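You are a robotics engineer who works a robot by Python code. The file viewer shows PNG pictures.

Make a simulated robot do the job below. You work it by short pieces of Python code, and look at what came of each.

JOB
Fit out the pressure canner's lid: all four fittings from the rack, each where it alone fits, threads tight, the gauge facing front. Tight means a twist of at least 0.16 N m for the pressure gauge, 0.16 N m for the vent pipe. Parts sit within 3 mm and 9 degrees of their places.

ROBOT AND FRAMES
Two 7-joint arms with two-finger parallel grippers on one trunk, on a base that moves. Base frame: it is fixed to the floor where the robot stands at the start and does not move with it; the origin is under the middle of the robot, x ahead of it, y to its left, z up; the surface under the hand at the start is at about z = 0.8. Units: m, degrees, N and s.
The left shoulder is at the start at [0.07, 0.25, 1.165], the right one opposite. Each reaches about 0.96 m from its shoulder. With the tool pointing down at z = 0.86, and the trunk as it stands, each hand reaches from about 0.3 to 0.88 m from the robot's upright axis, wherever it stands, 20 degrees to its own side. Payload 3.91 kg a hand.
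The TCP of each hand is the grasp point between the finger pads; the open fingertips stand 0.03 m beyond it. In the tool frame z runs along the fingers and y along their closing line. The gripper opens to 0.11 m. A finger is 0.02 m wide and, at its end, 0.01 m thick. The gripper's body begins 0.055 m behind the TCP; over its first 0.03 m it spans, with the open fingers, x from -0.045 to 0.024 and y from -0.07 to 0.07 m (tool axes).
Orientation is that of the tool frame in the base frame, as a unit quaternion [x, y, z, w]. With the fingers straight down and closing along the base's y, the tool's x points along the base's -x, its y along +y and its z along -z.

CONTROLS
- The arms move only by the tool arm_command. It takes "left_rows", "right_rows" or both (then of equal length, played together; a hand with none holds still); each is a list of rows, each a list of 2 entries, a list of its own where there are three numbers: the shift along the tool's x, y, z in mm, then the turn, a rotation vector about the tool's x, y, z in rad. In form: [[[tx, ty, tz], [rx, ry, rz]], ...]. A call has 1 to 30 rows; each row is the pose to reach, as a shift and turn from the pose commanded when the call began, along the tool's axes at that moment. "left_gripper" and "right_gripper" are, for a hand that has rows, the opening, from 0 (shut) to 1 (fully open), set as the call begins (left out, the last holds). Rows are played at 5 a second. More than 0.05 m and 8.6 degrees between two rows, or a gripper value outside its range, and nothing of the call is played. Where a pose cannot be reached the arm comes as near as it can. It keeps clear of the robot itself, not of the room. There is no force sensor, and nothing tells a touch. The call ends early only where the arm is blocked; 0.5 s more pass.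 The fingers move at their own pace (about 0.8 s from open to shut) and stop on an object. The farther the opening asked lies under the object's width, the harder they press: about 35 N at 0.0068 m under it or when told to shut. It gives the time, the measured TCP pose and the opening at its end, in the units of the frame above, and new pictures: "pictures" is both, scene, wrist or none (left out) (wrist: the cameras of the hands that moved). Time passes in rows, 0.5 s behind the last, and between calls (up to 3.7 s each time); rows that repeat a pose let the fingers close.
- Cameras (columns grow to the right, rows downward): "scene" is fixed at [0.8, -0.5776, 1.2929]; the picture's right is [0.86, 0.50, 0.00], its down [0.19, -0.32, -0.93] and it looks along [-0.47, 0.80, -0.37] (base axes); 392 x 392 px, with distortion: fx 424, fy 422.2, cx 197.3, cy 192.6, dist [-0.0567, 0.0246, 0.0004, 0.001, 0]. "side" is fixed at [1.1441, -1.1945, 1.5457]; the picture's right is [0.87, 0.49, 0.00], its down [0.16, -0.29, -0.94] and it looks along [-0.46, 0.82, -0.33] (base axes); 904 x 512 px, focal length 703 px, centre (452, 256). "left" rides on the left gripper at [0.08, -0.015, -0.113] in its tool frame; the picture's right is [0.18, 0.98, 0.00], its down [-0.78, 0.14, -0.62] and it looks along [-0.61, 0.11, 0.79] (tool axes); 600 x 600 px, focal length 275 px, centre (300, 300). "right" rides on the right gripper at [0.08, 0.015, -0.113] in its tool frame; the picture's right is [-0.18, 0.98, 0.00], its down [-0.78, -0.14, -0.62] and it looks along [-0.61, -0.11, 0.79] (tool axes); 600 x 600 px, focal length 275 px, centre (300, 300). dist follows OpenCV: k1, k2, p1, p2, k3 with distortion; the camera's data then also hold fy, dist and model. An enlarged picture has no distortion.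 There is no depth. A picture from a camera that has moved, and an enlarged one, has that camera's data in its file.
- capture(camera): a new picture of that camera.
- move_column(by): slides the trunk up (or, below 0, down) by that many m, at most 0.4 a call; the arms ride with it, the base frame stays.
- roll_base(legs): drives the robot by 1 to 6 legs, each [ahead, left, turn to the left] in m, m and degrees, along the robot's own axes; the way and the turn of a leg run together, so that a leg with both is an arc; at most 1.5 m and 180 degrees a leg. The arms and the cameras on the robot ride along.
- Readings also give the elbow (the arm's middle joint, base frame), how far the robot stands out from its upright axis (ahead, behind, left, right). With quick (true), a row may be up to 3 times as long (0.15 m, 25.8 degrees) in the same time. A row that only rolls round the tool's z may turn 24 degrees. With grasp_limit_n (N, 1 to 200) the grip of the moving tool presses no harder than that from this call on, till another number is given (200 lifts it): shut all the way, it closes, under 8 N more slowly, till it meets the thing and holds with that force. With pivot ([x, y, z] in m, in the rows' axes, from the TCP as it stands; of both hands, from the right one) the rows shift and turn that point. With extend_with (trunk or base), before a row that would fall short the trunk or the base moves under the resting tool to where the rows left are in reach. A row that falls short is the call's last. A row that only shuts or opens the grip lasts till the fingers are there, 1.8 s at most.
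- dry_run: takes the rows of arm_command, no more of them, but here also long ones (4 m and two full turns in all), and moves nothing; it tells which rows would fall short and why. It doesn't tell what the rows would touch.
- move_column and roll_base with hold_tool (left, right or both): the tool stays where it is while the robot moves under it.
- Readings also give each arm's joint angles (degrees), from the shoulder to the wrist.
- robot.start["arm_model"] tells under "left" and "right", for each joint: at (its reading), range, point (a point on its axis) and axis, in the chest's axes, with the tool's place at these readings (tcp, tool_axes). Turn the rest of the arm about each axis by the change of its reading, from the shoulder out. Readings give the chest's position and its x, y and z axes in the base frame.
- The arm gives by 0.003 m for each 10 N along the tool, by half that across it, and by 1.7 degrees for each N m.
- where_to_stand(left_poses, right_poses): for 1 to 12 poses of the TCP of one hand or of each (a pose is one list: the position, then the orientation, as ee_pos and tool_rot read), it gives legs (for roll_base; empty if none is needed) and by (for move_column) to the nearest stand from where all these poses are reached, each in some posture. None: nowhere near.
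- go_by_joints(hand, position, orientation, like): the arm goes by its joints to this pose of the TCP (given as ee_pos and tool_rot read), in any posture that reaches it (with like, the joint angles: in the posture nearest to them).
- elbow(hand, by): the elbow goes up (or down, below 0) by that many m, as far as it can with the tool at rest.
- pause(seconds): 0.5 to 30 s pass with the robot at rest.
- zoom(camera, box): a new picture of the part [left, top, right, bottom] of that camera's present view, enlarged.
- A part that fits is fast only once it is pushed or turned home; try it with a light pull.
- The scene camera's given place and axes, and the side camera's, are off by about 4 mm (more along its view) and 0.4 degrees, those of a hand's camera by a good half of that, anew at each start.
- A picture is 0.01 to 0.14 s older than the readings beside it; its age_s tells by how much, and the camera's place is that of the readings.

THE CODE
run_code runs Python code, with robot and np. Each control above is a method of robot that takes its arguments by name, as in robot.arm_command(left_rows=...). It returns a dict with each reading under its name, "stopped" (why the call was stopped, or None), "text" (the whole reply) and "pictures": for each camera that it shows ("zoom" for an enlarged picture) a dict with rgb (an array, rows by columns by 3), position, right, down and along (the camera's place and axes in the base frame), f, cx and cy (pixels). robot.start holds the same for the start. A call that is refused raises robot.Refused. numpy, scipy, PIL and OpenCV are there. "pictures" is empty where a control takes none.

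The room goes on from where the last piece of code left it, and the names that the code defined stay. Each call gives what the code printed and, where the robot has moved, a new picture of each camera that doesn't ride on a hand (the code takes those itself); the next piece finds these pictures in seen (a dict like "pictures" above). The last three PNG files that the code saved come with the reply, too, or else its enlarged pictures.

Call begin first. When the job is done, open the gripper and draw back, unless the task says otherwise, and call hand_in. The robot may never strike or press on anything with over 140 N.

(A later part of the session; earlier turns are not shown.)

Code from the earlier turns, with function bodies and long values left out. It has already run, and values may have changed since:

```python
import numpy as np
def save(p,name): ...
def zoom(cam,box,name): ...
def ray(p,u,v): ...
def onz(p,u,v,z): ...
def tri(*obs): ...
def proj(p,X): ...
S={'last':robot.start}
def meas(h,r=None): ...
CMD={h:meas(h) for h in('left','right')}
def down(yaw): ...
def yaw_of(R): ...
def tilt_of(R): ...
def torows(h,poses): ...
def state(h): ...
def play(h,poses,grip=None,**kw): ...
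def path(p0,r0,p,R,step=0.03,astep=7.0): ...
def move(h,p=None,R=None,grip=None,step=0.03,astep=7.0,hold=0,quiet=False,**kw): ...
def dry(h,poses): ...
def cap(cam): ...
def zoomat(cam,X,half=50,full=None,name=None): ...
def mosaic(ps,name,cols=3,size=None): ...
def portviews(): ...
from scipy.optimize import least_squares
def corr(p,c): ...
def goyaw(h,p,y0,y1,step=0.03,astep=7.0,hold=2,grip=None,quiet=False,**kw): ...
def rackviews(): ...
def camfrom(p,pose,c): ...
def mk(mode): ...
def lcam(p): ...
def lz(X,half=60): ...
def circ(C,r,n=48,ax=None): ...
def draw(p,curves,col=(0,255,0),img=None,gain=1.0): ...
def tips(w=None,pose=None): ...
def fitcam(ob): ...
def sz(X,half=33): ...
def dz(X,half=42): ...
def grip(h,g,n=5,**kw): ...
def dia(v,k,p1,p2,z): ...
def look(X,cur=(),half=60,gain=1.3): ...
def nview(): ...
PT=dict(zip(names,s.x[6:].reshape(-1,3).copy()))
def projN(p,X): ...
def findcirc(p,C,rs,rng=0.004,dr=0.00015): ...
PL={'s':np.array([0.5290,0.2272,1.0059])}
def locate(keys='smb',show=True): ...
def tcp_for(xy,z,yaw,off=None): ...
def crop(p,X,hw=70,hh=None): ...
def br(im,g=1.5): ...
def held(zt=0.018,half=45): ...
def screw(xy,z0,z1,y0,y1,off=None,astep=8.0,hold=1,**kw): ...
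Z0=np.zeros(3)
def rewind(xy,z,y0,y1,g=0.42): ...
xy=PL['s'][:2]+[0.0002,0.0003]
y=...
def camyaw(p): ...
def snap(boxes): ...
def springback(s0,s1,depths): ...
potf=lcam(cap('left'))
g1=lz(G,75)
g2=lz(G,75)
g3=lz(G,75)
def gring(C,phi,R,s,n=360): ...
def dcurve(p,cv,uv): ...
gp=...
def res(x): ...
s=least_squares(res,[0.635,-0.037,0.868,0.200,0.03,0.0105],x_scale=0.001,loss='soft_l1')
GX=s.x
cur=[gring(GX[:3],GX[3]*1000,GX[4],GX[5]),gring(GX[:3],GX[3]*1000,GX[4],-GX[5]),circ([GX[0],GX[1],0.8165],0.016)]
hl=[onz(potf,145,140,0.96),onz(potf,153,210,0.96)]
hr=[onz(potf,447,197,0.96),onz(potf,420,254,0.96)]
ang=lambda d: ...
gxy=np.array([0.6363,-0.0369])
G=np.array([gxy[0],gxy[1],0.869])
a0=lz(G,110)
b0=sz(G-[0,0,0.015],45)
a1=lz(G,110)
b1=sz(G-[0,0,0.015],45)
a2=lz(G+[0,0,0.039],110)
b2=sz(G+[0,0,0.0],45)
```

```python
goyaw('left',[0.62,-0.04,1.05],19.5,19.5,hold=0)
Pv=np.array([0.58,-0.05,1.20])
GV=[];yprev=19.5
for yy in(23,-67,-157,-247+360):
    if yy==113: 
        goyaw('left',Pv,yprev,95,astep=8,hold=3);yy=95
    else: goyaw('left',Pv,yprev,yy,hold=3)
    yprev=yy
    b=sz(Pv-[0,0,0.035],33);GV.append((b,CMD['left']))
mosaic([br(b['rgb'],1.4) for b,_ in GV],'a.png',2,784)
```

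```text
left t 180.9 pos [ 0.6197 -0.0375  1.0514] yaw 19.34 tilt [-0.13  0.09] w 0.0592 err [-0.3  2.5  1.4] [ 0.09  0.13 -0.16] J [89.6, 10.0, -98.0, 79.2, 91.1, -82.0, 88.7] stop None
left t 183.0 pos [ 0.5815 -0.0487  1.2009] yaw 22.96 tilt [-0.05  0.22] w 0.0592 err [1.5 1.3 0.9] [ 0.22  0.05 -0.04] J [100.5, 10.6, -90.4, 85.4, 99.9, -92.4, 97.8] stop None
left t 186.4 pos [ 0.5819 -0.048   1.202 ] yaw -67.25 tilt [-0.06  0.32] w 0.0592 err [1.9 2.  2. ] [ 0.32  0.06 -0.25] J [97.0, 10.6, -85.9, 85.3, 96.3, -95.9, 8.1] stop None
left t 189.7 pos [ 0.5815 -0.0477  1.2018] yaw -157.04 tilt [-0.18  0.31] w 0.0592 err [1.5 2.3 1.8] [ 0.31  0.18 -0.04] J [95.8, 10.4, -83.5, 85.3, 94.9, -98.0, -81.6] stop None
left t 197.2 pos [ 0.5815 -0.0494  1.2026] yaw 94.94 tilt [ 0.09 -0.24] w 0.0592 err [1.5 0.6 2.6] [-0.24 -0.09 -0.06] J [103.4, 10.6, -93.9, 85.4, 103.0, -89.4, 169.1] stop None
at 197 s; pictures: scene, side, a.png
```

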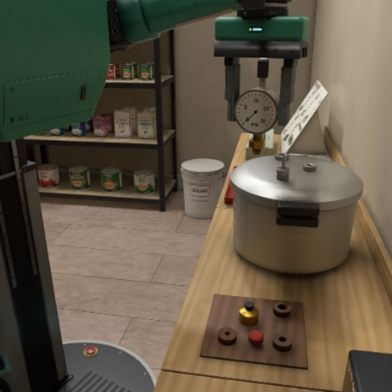

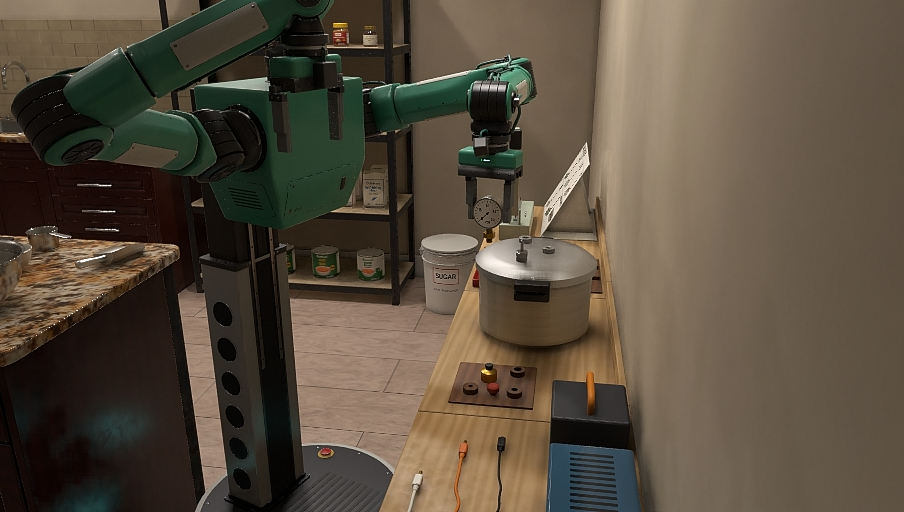

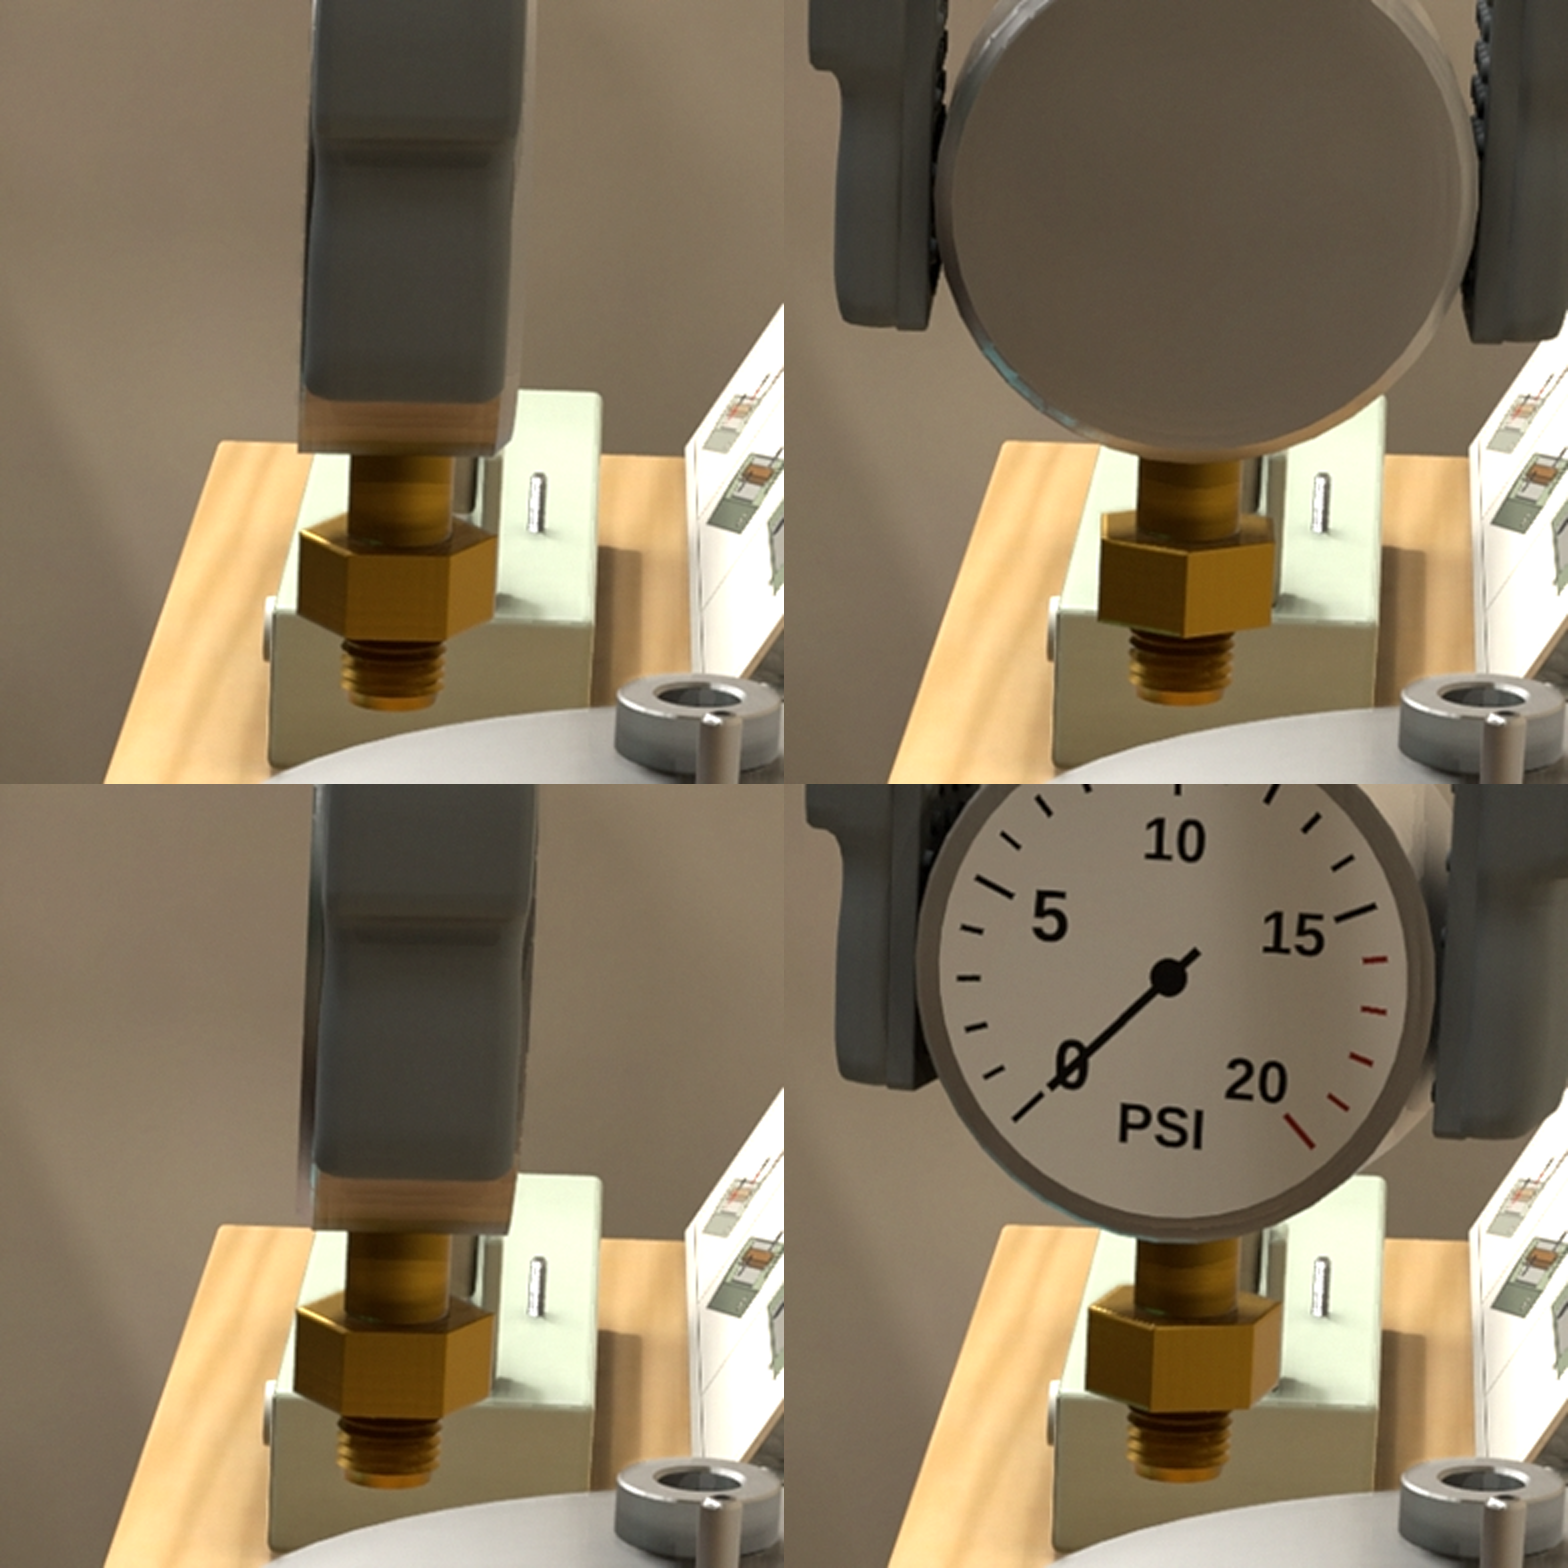

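```python
OFF=np.array([-0.00035,0,0])
pm=PL['m']
goyaw('left',tcp_for(pm,1.19,8),95,8,hold=1)
goyaw('left',tcp_for(pm,1.125,8),8,8,step=0.015)
o1,i1=locate('mb')
goyaw('left',tcp_for(pm,1.112,8),8,8,step=0.006)
o2,i2=locate('mb')
b=sz(pm+[0,0,0.02])
mosaic(i1+i2,'a.png',2,500);mosaic([br(b['rgb'])],'b.png',1,784)
```

```text
left t 201.1 pos [0.5598 0.3157 1.1911] yaw 8.15 tilt [0.11 0.01] w 0.0592 err [-0.3  0.3  1.1] [ 0.01 -0.11  0.15] J [99.3, 57.9, -90.2, 105.9, 96.7, -95.8, 56.5] stop None
left t 202.6 pos [0.5611 0.3174 1.1262] yaw 8.15 tilt [0.23 0.02] w 0.0592 err [1.  2.  1.2] [ 0.02 -0.23  0.15] J [94.3, 58.6, -93.4, 107.1, 92.1, -89.4, 56.5] stop None
m [0.85 0.3  0.  ] 1.19
b [0.8  0.85 0.  ] 1.49
left t 203.7 pos [0.5597 0.3187 1.1128] yaw 8.15 tilt [0.11 0.01] w 0.0592 err [-0.4  3.3  0.8] [ 0.01 -0.11  0.15] J [93.0, 58.6, -93.7, 107.1, 91.1, -88.3, 56.6] stop None
m [1.55 0.1  0.  ] 1.07
b [1.4 0.6 0. ] 1.49
at 204 s; pictures: scene, side, a.png, b.png
```

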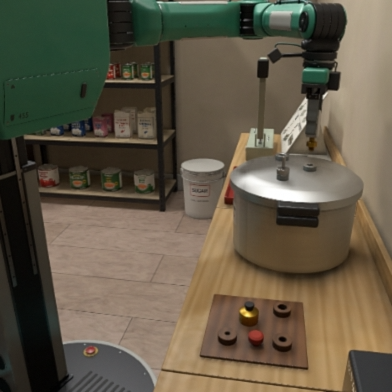

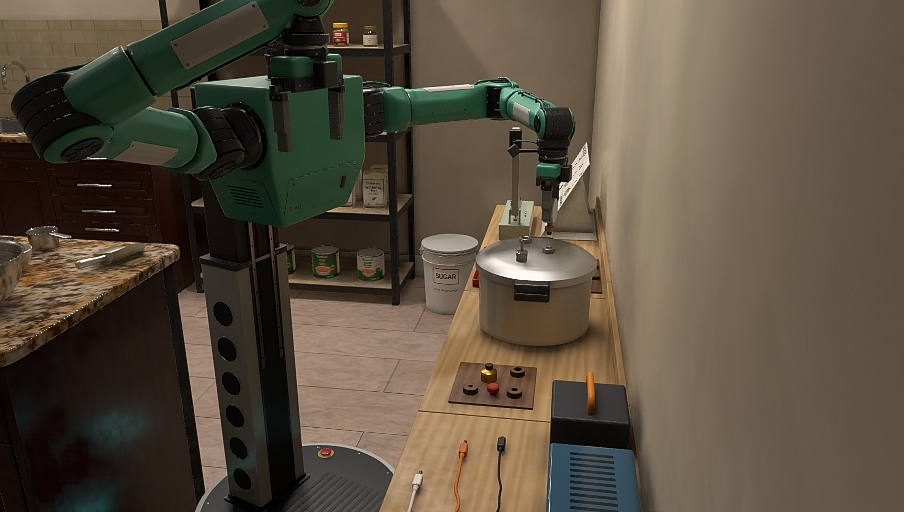

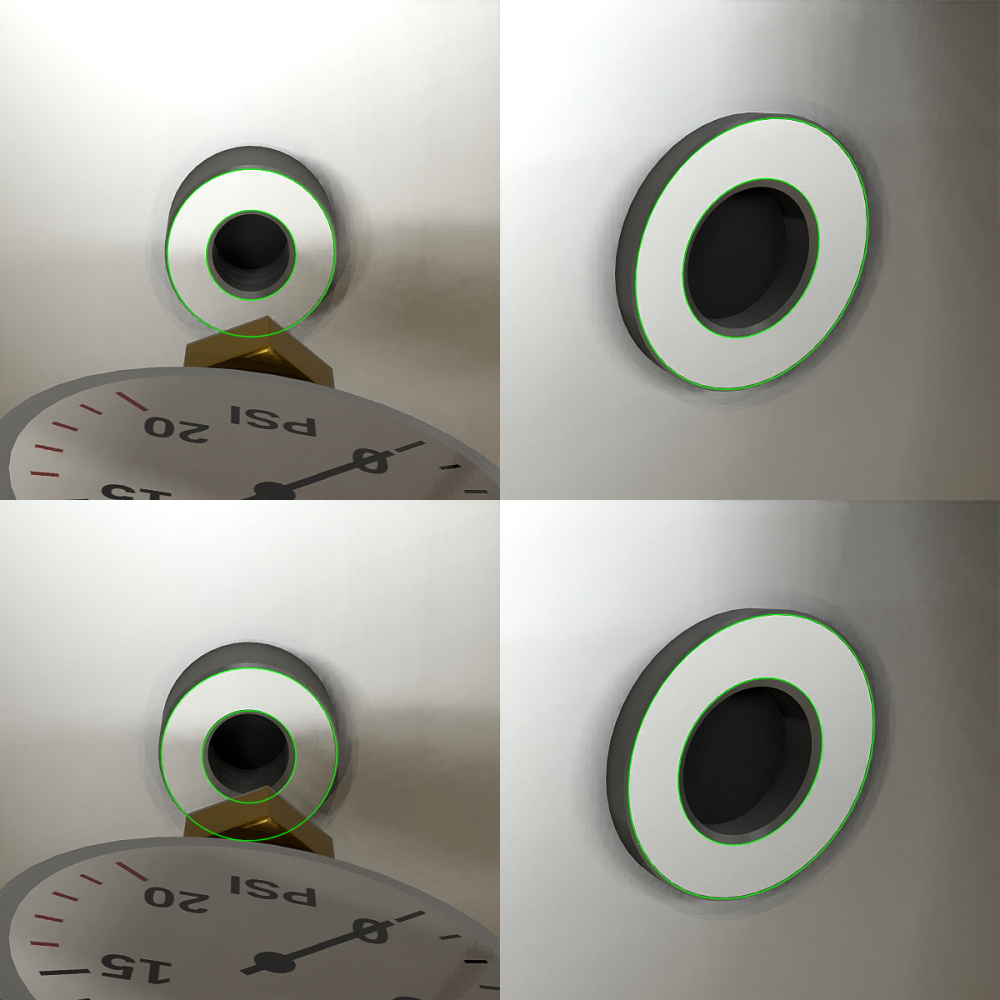

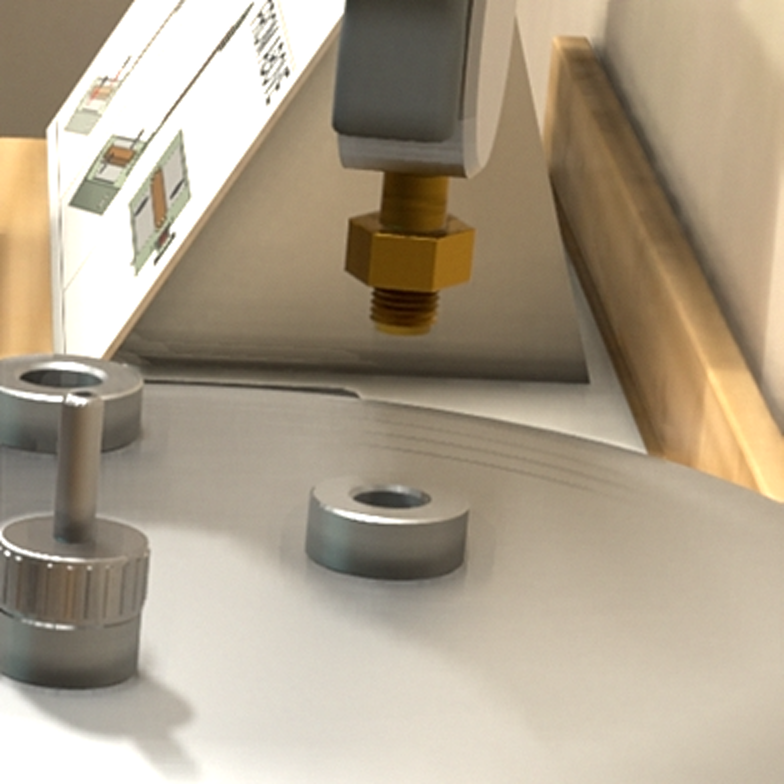

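```python
xy=pm[:2]+[0.0010,0.0002]
goyaw('left',tcp_for(xy,1.083,8),8,8,step=0.006)
o2,i2=locate('b')
b=sz(pm+[0,0,0.01]);c=dz(pm+[0,0,0.01]);h=lz(pm+[0,0,0.01])
mosaic([br(crop(b,pm+[0,0,0.008],80)),br(crop(c,pm+[0,0,0.008],70)),h],'b.png',3,600)
```

```text
left t 205.2 pos [0.562  0.3162 1.0841] yaw 8.15 tilt [0.11 0.01] w 0.0592 err [0.9 0.6 1.1] [ 0.01 -0.11  0.15] J [90.2, 58.3, -94.5, 106.7, 88.7, -85.5, 56.5] stop None
b [0.8 1.3 0. ] 1.59
at 205 s; pictures: scene, side, b.png
```

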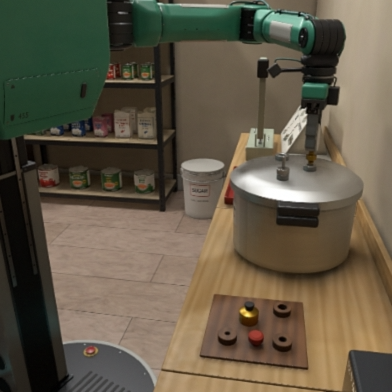

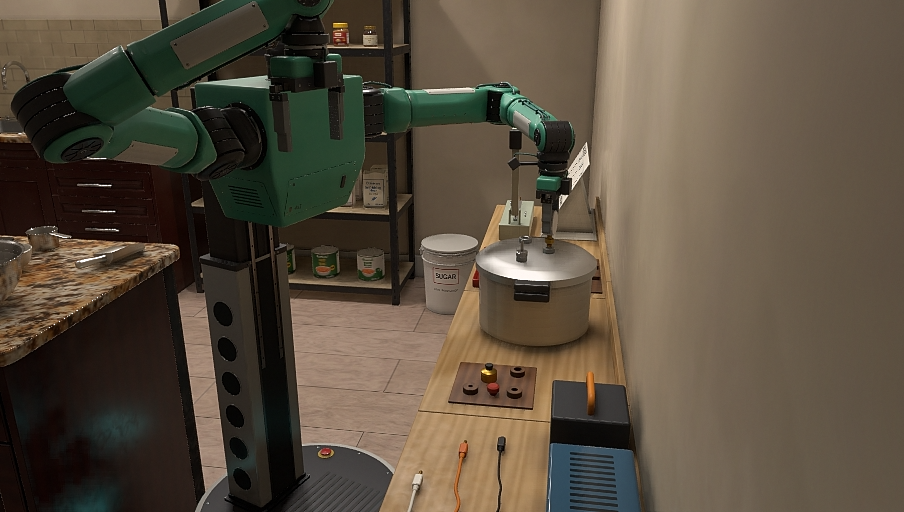

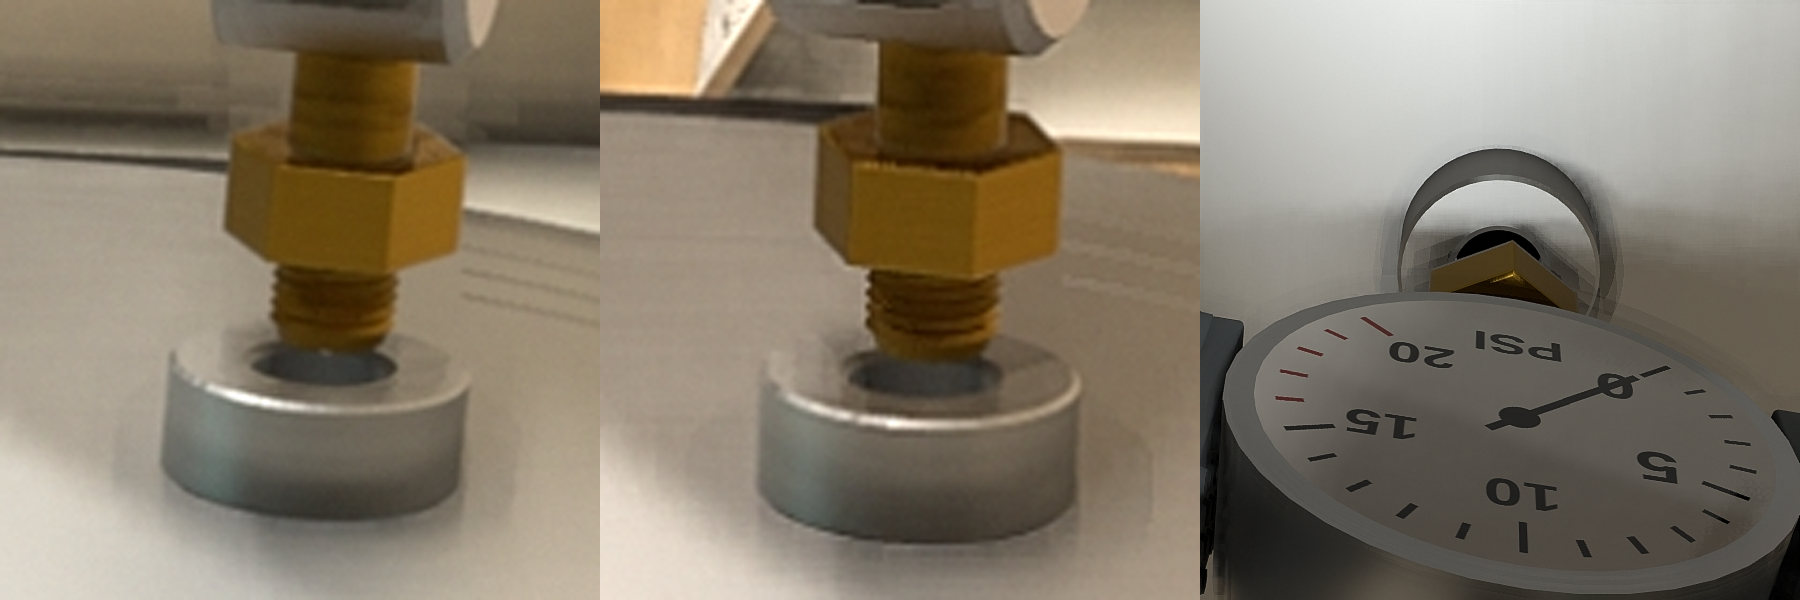

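```python
xy=xy+[-0.0009,-0.0001]
ims=[]
for zz in(1.079,1.0765,1.074,1.072):
    goyaw('left',tcp_for(xy,zz,8),8,8,step=0.002)
    b=sz(pm+[0,0,0.01]);ims.append(br(crop(b,pm+[0,0,0.008],80)))
mosaic(ims,'a.png',4,450)
```

```text
left t 206.3 pos [0.5612 0.3169 1.0803] yaw 8.15 tilt [0.11 0.01] w 0.0592 err [1.  1.4 1.3] [ 0.01 -0.11  0.15] J [89.8, 58.4, -94.6, 106.8, 88.4, -85.3, 56.6] stop None
left t 207.2 pos [0.5607 0.3162 1.0775] yaw 8.15 tilt [0.11 0.01] w 0.0592 err [0.5 0.7 1. ] [ 0.01 -0.11  0.15] J [89.6, 58.3, -94.7, 106.7, 88.2, -85.1, 56.6] stop None
left t 210.7 pos [0.5599 0.3168 1.0745] yaw 8.15 tilt [ 0.24 -0.1 ] w 0.0592 err [-0.3  1.3  0.5] [-0.1  -0.24  0.15] J [88.1, 58.4, -94.3, 106.7, 87.1, -84.3, 56.7] stop None
left t 211.5 pos [0.5599 0.3168 1.0745] yaw 8.15 tilt [ 0.24 -0.1 ] w 0.0592 err [-0.3  1.3  2.5] [-0.1  -0.24  0.15] J [88.0, 58.3, -94.3, 106.5, 87.1, -84.2, 56.6] stop None
at 212 s; pictures: scene, side, a.png
```

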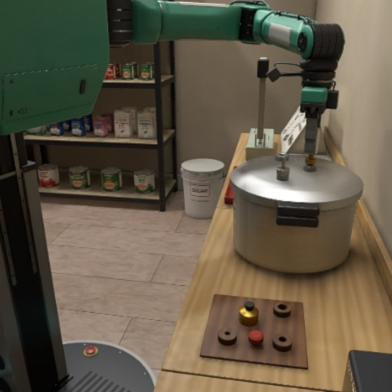

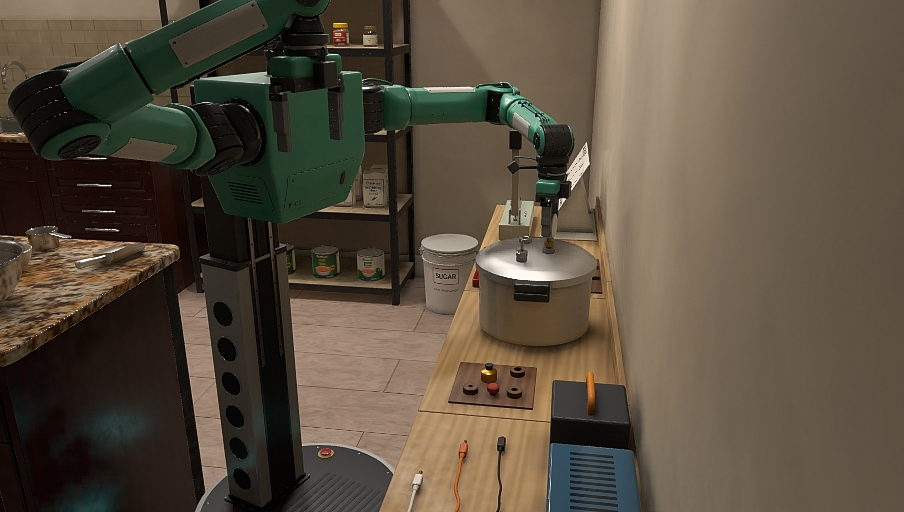

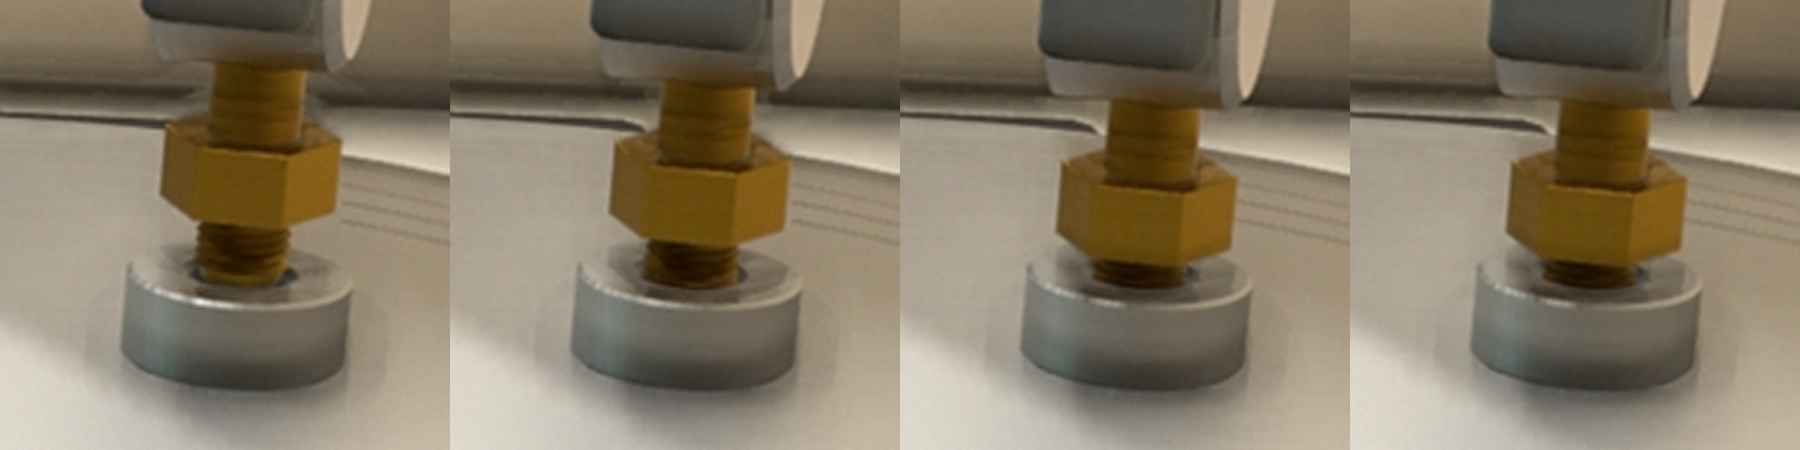

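```python
def lag():
    f=cap('left');l1=(camyaw(f)-yaw_of(CMD['left'][1])+180)%360-180;l2=(yaw_of(meas('left')[1])-yaw_of(CMD['left'][1])+180)%360-180
    return round(l1,2),round(l2,2)
y=8;zz=1.072;ims=[];TOT=0
for i in range(5):
    d_=45 if i<4 else 40
    r=screw(xy,zz,zz-0.0015*d_/360,y,y-d_);y-=d_;zz-=0.0015*d_/360;TOT+=d_
    L_=lag();print('total',TOT,'lag',L_)
    b=sz(pm+[0,0,0.01]);ims.append(br(crop(b,pm+[0,0,0.008],80)))
    if r['stopped'] or np.mean(L_)>0.45:break
mosaic(ims,'a.png',5,360)
```

```text
left t 213.1 pos [0.56   0.3173 1.0743] yaw -36.72 tilt [ 0.18 -0.18] w 0.0592 err [-0.2  1.6  2.5] [-0.18 -0.18  0.28] J [87.8, 58.3, -94.1, 106.4, 87.1, -84.2, 11.5] stop None
total 45 lag (np.float64(0.22), np.float64(0.28))
left t 214.6 pos [0.5618 0.3179 1.0759] yaw -81.81 tilt [-0.08 -0.09] w 0.0592 err [1.3 2.  4.3] [-0.09  0.08  0.19] J [87.8, 58.3, -94.2, 106.4, 87.1, -84.3, -33.5] stop None
total 90 lag (np.float64(0.29), np.float64(0.19))
left t 216.2 pos [0.5623 0.3178 1.0757] yaw -126.92 tilt [-0.1  -0.05] w 0.0592 err [1.6 2.  4.3] [-0.05  0.1   0.08] J [87.2, 58.2, -93.9, 106.2, 86.7, -84.2, -78.6] stop None
total 135 lag (np.float64(0.15), np.float64(0.08))
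left t 217.7 pos [0.5612 0.3173 1.0748] yaw -171.86 tilt [0.11 0.01] w 0.0592 err [0.3 1.7 3.5] [ 0.01 -0.11  0.14] J [87.7, 58.1, -94.6, 106.2, 86.9, -83.9, -123.7] stop None
total 180 lag (np.float64(0.03), np.float64(0.14))
left t 219.0 pos [0.5611 0.3169 1.0747] yaw 148.20 tilt [ 0.11 -0.03] w 0.0592 err [0.3 1.6 3.6] [-0.03 -0.11  0.2 ] J [88.0, 58.0, -95.1, 106.2, 86.9, -83.6, -163.4] stop None
total 220 lag (np.float64(0.16), np.float64(0.2))
at 219 s; pictures: scene, side, a.png
```

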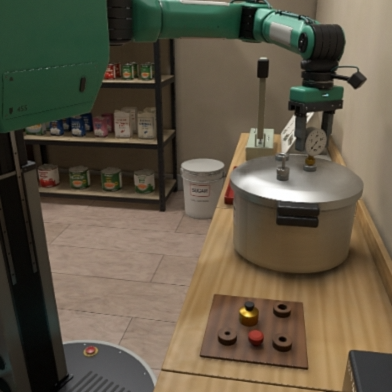

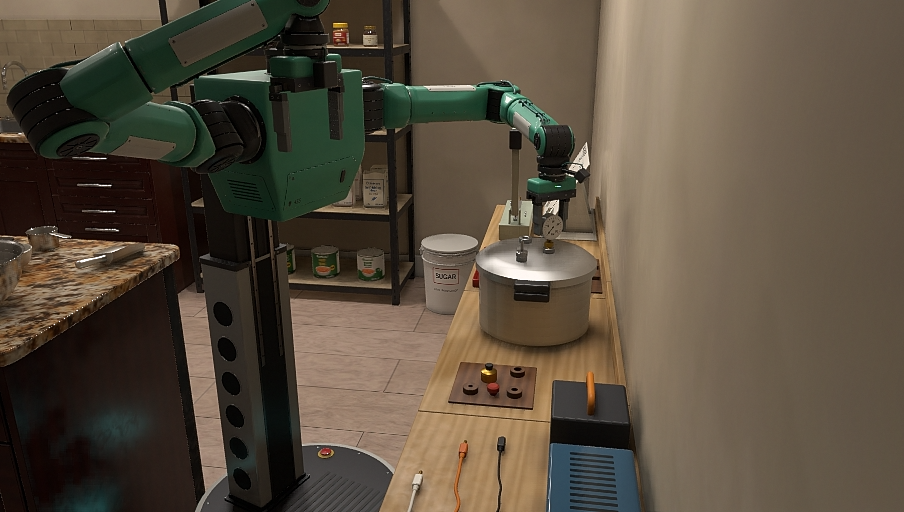

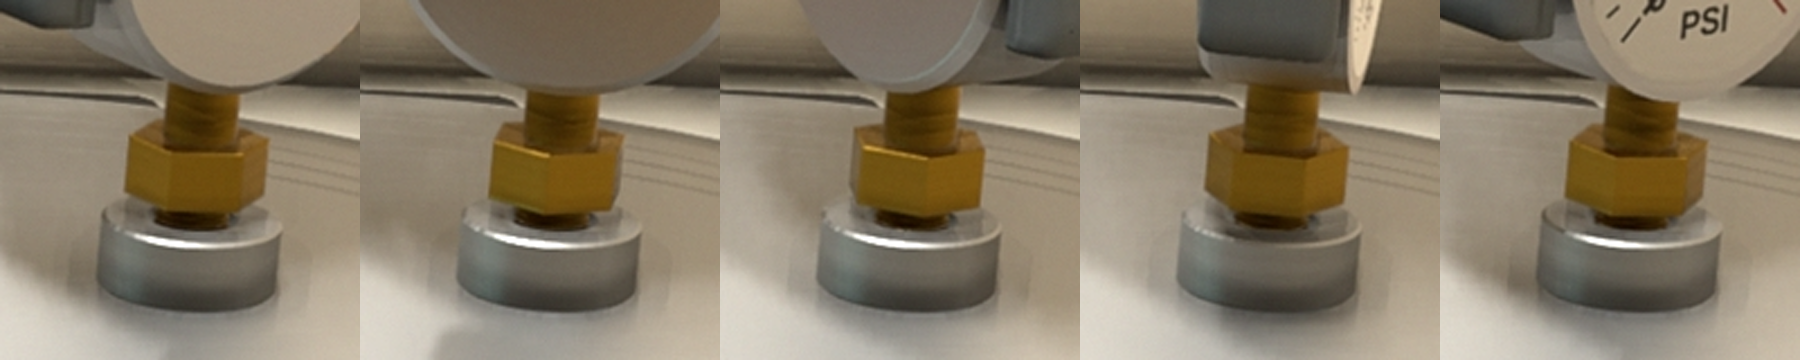

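```python
goyaw('left',tcp_for(xy,1.0755,y),y,y,step=0.002)
b=sz(pm+[0,0,0.01]);im2=br(crop(b,pm+[0,0,0.008],80))
goyaw('left',tcp_for(xy,1.0730,y),y,y,step=0.002)
mosaic([ims[-1],im2],'a.png',2,450)
```

```text
left t 220.1 pos [0.5611 0.3169 1.0747] yaw 148.06 tilt [ 0.11 -0.03] w 0.0592 err [ 0.3  1.6 -0.8] [-0.03 -0.11  0.06] J [88.1, 58.1, -95.1, 106.5, 86.9, -83.7, -163.3] stop None
left t 221.0 pos [0.5611 0.3169 1.0747] yaw 148.06 tilt [ 0.11 -0.03] w 0.0592 err [0.3 1.6 1.7] [-0.03 -0.11  0.06] J [88.0, 58.1, -95.0, 106.4, 86.9, -83.6, -163.4] stop None
at 221 s; pictures: scene, side, a.png
```

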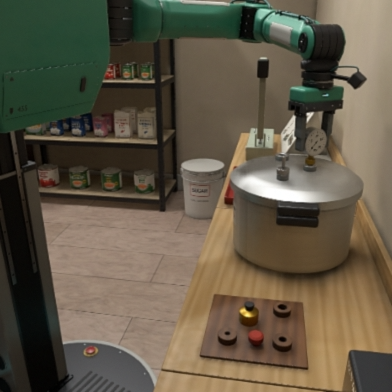

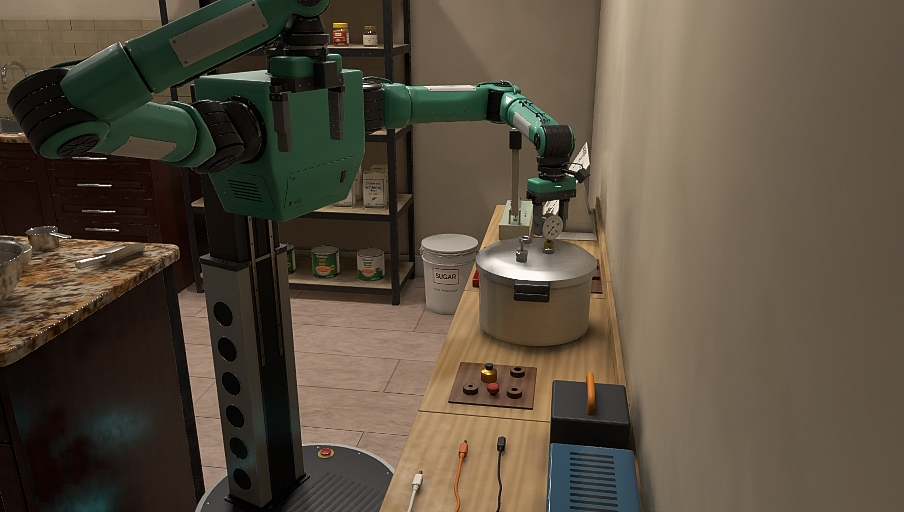

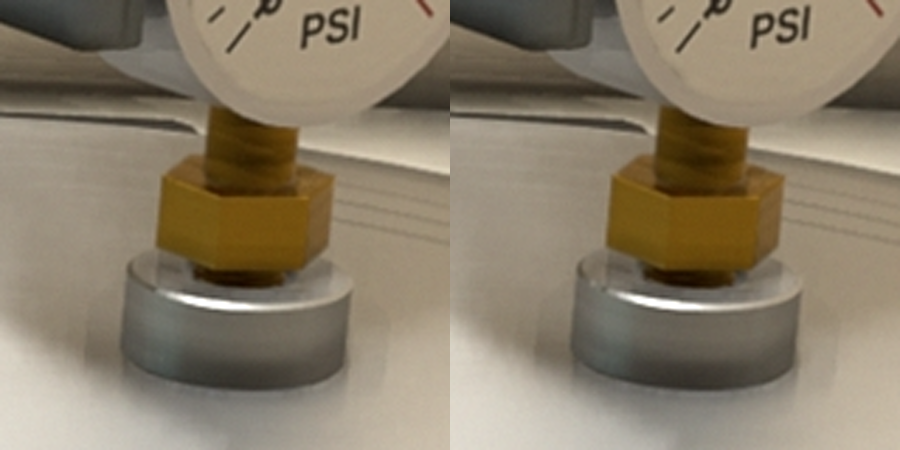

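```python
def gstroke(chunks,thr=0.5):
    global y,zz,TOT
    zn=1.074-0.0015*TOT/360
    rewind(xy,zn,y,y+180,g=0.85);y+=180;zz=zn
    grip('left',0.0,6,grasp_limit_n=16)
    zz-=0.0005
    for d_ in chunks:
        r=screw(xy,zz,zz-0.0015*d_/360,y,y-d_,off=Z0);y-=d_;zz-=0.0015*d_/360;TOT+=d_
        L_=lag();print('   total',TOT,'lag',L_)
        if r['stopped'] or np.mean(L_)>thr: return False
    return True
ims=[];hs=[]
for k in range(2):
    ok=gstroke([45]*4)
    b=sz(pm+[0,0,0.01]);ims.append(br(crop(b,pm+[0,0,0.008],80)));hs.append(held(0.013,110))
    if not ok:break
mosaic(ims+hs,'a.png',4,450)
```

```text
left t 225.9 pos [0.5619 0.3178 1.0741] yaw -31.94 tilt [-0.14 -0.08] w 0.0933 err [1.4 2.3 1. ] [-0.08  0.14  0.06] J [83.8, 58.2, -90.5, 106.3, 85.2, -85.3, 16.3] stop None
left t 229.1 pos [0.5624 0.3178 1.0735] yaw -31.80 tilt [ 0.11 -0.03] w 0.0595 err [1.9 2.3 0.4] [-0.03 -0.11  0.2 ] J [83.7, 58.3, -90.4, 106.3, 85.0, -85.2, 16.4] stop None
left t 230.7 pos [0.561  0.3179 1.0736] yaw -77.25 tilt [0. 0.] w 0.0595 err [0.5 2.4 1.2] [ 0.    0.   -0.25] J [83.3, 58.2, -90.4, 106.2, 84.7, -85.0, -28.7] stop None
   total 265 lag (np.float64(-0.01), np.float64(-0.25))
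left t 232.2 pos [0.5615 0.3179 1.0734] yaw -121.95 tilt [0. 0.] w 0.0595 err [1.  2.4 1.2] [0.   0.   0.05] J [85.9, 58.1, -93.0, 106.2, 85.9, -84.2, -73.5] stop None
   total 310 lag (np.float64(0.16), np.float64(0.05))
left t 233.8 pos [0.5625 0.3172 1.0729] yaw -167.03 tilt [-0.1  -0.13] w 0.0595 err [2.  1.7 0.9] [-0.13  0.1  -0.03] J [85.2, 58.1, -92.8, 106.1, 85.5, -84.0, -118.8] stop None
   total 355 lag (np.float64(-0.21), np.float64(-0.03))
left t 235.3 pos [0.5624 0.3167 1.0727] yaw 147.84 tilt [0. 0.] w 0.0595 err [1.9 1.2 0.9] [ 0.    0.   -0.16] J [85.6, 58.1, -93.6, 106.2, 85.5, -83.4, -163.7] stop None
   total 400 lag (np.float64(-0.13), np.float64(-0.16))
left t 239.8 pos [0.561  0.3176 1.074 ] yaw -32.27 tilt [-0.11  0.03] w 0.0933 err [0.5 2.1 1.7] [ 0.03  0.11 -0.27] J [83.1, 58.1, -90.2, 106.0, 84.7, -85.1, 16.0] stop None
left t 243.0 pos [0.5613 0.3165 1.074 ] yaw -32.27 tilt [ 0.11 -0.03] w 0.0592 err [0.8 1.  1.7] [-0.03 -0.11 -0.27] J [82.9, 58.2, -90.1, 106.1, 84.6, -85.0, 16.0] stop None
left t 244.6 pos [0.5614 0.3166 1.0738] yaw -77.09 tilt [ 0.09 -0.07] w 0.0592 err [0.9 1.1 2.2] [-0.07 -0.09 -0.09] J [85.8, 58.2, -93.1, 106.3, 85.8, -84.0, -28.6] stop None
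   total 445 lag (np.float64(-0.05), np.float64(-0.09))
left t 246.1 pos [0.5616 0.3165 1.0736] yaw -121.75 tilt [0.1  0.06] w 0.0592 err [1.1 1.  2.1] [ 0.06 -0.1   0.25] J [84.9, 58.2, -92.0, 106.2, 85.5, -84.5, -73.5] stop None
   total 490 lag (np.float64(0.18), np.float64(0.25))
left t 247.6 pos [0.5614 0.3185 1.0746] yaw -167.03 tilt [-0.11 -0.01] w 0.0592 err [0.9 3.  3.3] [-0.01  0.11 -0.03] J [84.9, 58.1, -92.3, 106.2, 85.4, -84.2, -118.6] stop None
   total 535 lag (np.float64(0.09), np.float64(-0.03))
left t 249.1 pos [0.5613 0.3183 1.0745] yaw 148.20 tilt [-0.08  0.14] w 0.0592 err [0.8 2.8 3.4] [0.14 0.08 0.2 ] J [84.7, 58.0, -92.5, 106.2, 85.2, -83.9, -163.3] stop None
   total 580 lag (np.float64(0.24), np.float64(0.2))
at 249 s; pictures: scene, side, a.png
```

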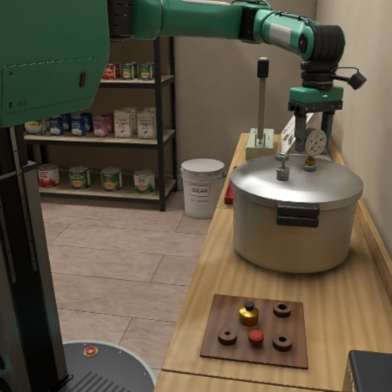

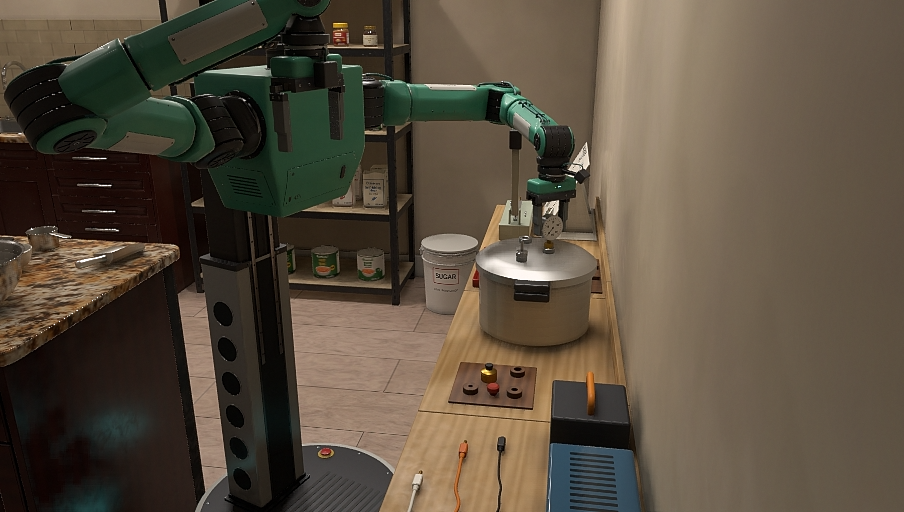

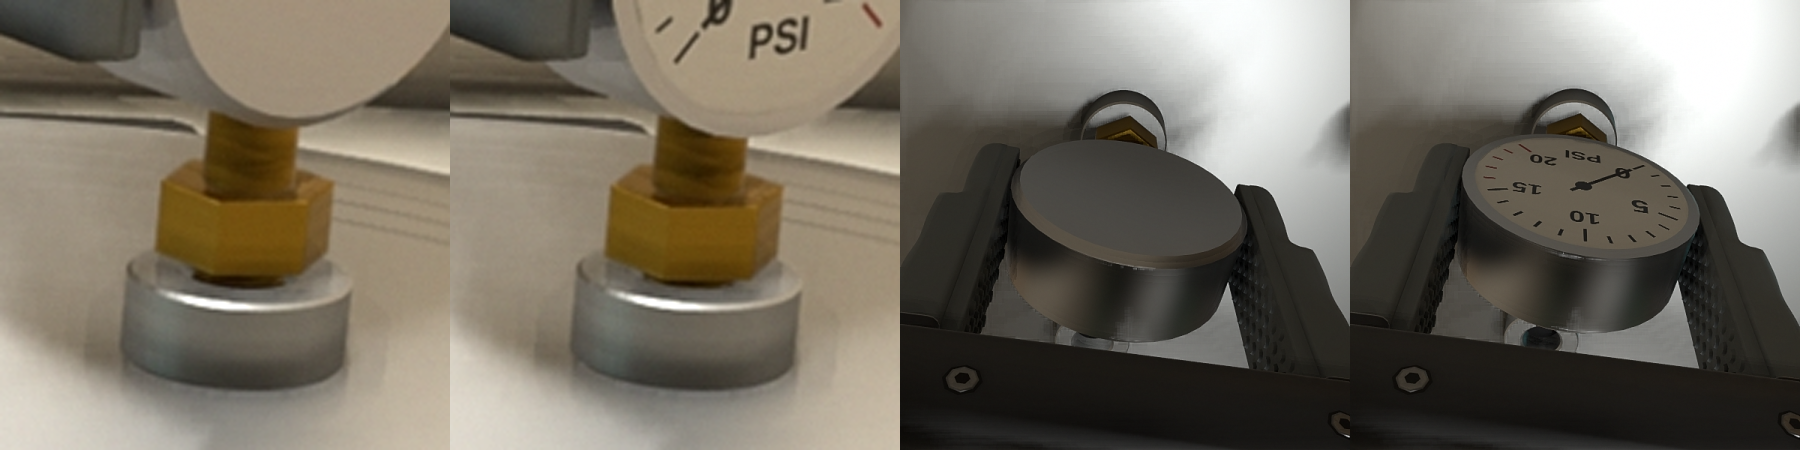

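```python
ims=[];hs=[]
for k in range(2):
    ok=gstroke([30]*6 if k==0 else [20]*9,thr=0.45)
    b=sz(pm+[0,0,0.01]);ims.append(br(crop(b,pm+[0,0,0.008],80)));hs.append(held(0.013,110))
    if not ok:break
mosaic(ims+hs,'a.png',4,450)
```

```text
left t 253.4 pos [0.56   0.3168 1.0717] yaw -32.16 tilt [-0.22  0.06] w 0.0933 err [-0.5  1.3  0.1] [ 0.06  0.22 -0.16] J [81.2, 58.1, -88.1, 106.2, 84.0, -85.9, 16.1] stop None
left t 256.6 pos [0.5609 0.3178 1.0728] yaw -32.16 tilt [-0.11  0.03] w 0.0596 err [0.4 2.3 1.2] [ 0.03  0.11 -0.16] J [81.1, 58.1, -88.0, 106.1, 83.9, -85.9, 16.1] stop None
left t 257.9 pos [0.5614 0.3183 1.0727] yaw -61.75 tilt [-0.1   0.06] w 0.0596 err [0.9 2.8 1.7] [0.06 0.1  0.25] J [81.1, 58.0, -88.5, 105.9, 83.7, -85.5, -13.6] stop None
   total 610 lag (np.float64(0.36), np.float64(0.25))
left t 259.1 pos [0.5603 0.3194 1.0732] yaw -91.78 tilt [-0.16  0.  ] w 0.0596 err [-0.2  3.9  2.4] [0.   0.16 0.22] J [80.9, 58.0, -88.2, 106.0, 83.5, -85.7, -43.7] stop None
   total 640 lag (np.float64(0.1), np.float64(0.22))
left t 260.3 pos [0.5614 0.3181 1.0723] yaw -121.95 tilt [0.14 0.21] w 0.0596 err [0.9 2.6 1.6] [ 0.21 -0.14  0.05] J [83.1, 58.1, -90.5, 106.1, 84.4, -84.8, -73.6] stop None
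   total 670 lag (np.float64(0.12), np.float64(0.05))
left t 261.4 pos [0.5618 0.3176 1.0722] yaw -151.98 tilt [0.06 0.25] w 0.0596 err [1.3 2.1 1.6] [ 0.25 -0.06  0.02] J [82.7, 58.1, -90.0, 106.1, 84.1, -84.9, -103.6] stop None
   total 700 lag (np.float64(0.07), np.float64(0.02))
left t 262.6 pos [0.5632 0.3173 1.0718] yaw 177.94 tilt [0.35 0.11] w 0.0596 err [2.7 1.8 1.3] [ 0.11 -0.35 -0.06] J [82.7, 58.1, -90.6, 106.2, 83.9, -84.2, -133.6] stop None
   total 730 lag (np.float64(0.05), np.float64(-0.06))
left t 263.9 pos [0.5624 0.3172 1.0725] yaw 147.95 tilt [ 0.33 -0.09] w 0.0596 err [1.9 1.7 2.2] [-0.09 -0.33 -0.05] J [83.4, 58.0, -91.6, 106.1, 84.3, -83.6, -163.6] stop None
   total 760 lag (np.float64(-0.03), np.float64(-0.05))
left t 268.3 pos [0.5614 0.3159 1.0727] yaw -32.05 tilt [0.17 0.19] w 0.0933 err [0.9 0.4 1.9] [ 0.19 -0.17 -0.05] J [80.5, 57.9, -87.7, 106.3, 83.1, -85.8, 16.4] stop None
left t 271.5 pos [0.56   0.3182 1.0726] yaw -32.05 tilt [0.03 0.11] w 0.0591 err [-0.5  2.7  1.8] [ 0.11 -0.03 -0.05] J [80.4, 58.1, -87.6, 106.2, 83.3, -85.9, 16.3] stop None
left t 272.7 pos [0.5603 0.3185 1.0725] yaw -51.95 tilt [-0.05  0.15] w 0.0591 err [-0.2  3.   2.3] [0.15 0.05 0.05] J [80.2, 58.0, -87.4, 106.0, 83.2, -85.9, -3.9] stop None
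   total 780 lag (np.float64(-0.01), np.float64(0.05))
left t 273.8 pos [0.5605 0.3187 1.0725] yaw -72.02 tilt [0.07 0.09] w 0.0591 err [-0.   3.2  2.3] [ 0.09 -0.07 -0.02] J [81.5, 58.1, -88.9, 106.1, 83.7, -85.2, -23.7] stop None
   total 800 lag (np.float64(0.09), np.float64(-0.02))
left t 274.7 pos [0.5602 0.3187 1.0718] yaw -91.94 tilt [0.08 0.08] w 0.0591 err [-0.3  3.2  1.7] [ 0.08 -0.08  0.06] J [81.3, 58.1, -88.7, 106.0, 83.6, -85.3, -43.8] stop None
   total 820 lag (np.float64(-0.01), np.float64(0.06))
left t 275.8 pos [0.5605 0.3186 1.0717] yaw -112.02 tilt [0.13 0.22] w 0.0591 err [-0.   3.1  1.7] [ 0.22 -0.13 -0.02] J [85.1, 58.2, -92.0, 106.3, 85.4, -84.6, -63.5] stop None
   total 840 lag (np.float64(0.01), np.float64(-0.02))
left t 276.7 pos [0.5619 0.3176 1.0717] yaw -132.10 tilt [0.21 0.09] w 0.0591 err [1.4 2.1 1.8] [ 0.09 -0.21 -0.1 ] J [84.7, 58.3, -91.6, 106.4, 85.2, -84.7, -83.6] stop None
   total 860 lag (np.float64(-0.01), np.float64(-0.1))
left t 277.7 pos [0.5621 0.3173 1.0716] yaw -151.87 tilt [0.22 0.06] w 0.0591 err [1.6 1.8 1.8] [ 0.06 -0.22  0.13] J [84.7, 58.2, -92.2, 106.3, 85.1, -84.1, -103.5] stop None
   total 880 lag (np.float64(0.13), np.float64(0.13))
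left t 278.6 pos [0.5623 0.316  1.0715] yaw -171.62 tilt [0.34 0.03] w 0.0591 err [1.8 0.5 1.8] [ 0.02 -0.34  0.38] J [84.4, 58.3, -91.7, 106.4, 84.9, -84.1, -123.2] stop None
   total 900 lag (np.float64(0.33), np.float64(0.38))
left t 279.5 pos [0.5623 0.3156 1.0714] yaw 168.18 tilt [ 0.2  -0.25] w 0.0591 err [1.8 0.1 1.7] [-0.25 -0.2   0.18] J [84.1, 58.1, -91.4, 106.2, 85.0, -84.3, -143.5] stop None
   total 920 lag (np.float64(0.18), np.float64(0.18))
left t 280.4 pos [0.5619 0.3165 1.0723] yaw 148.20 tilt [ 0.24 -0.42] w 0.0591 err [1.4 1.  2.7] [-0.43 -0.24  0.2 ] J [84.8, 58.1, -92.3, 106.2, 85.3, -83.8, -163.4] stop None
   total 940 lag (np.float64(0.25), np.float64(0.2))
at 280 s; pictures: scene, side, a.png
```

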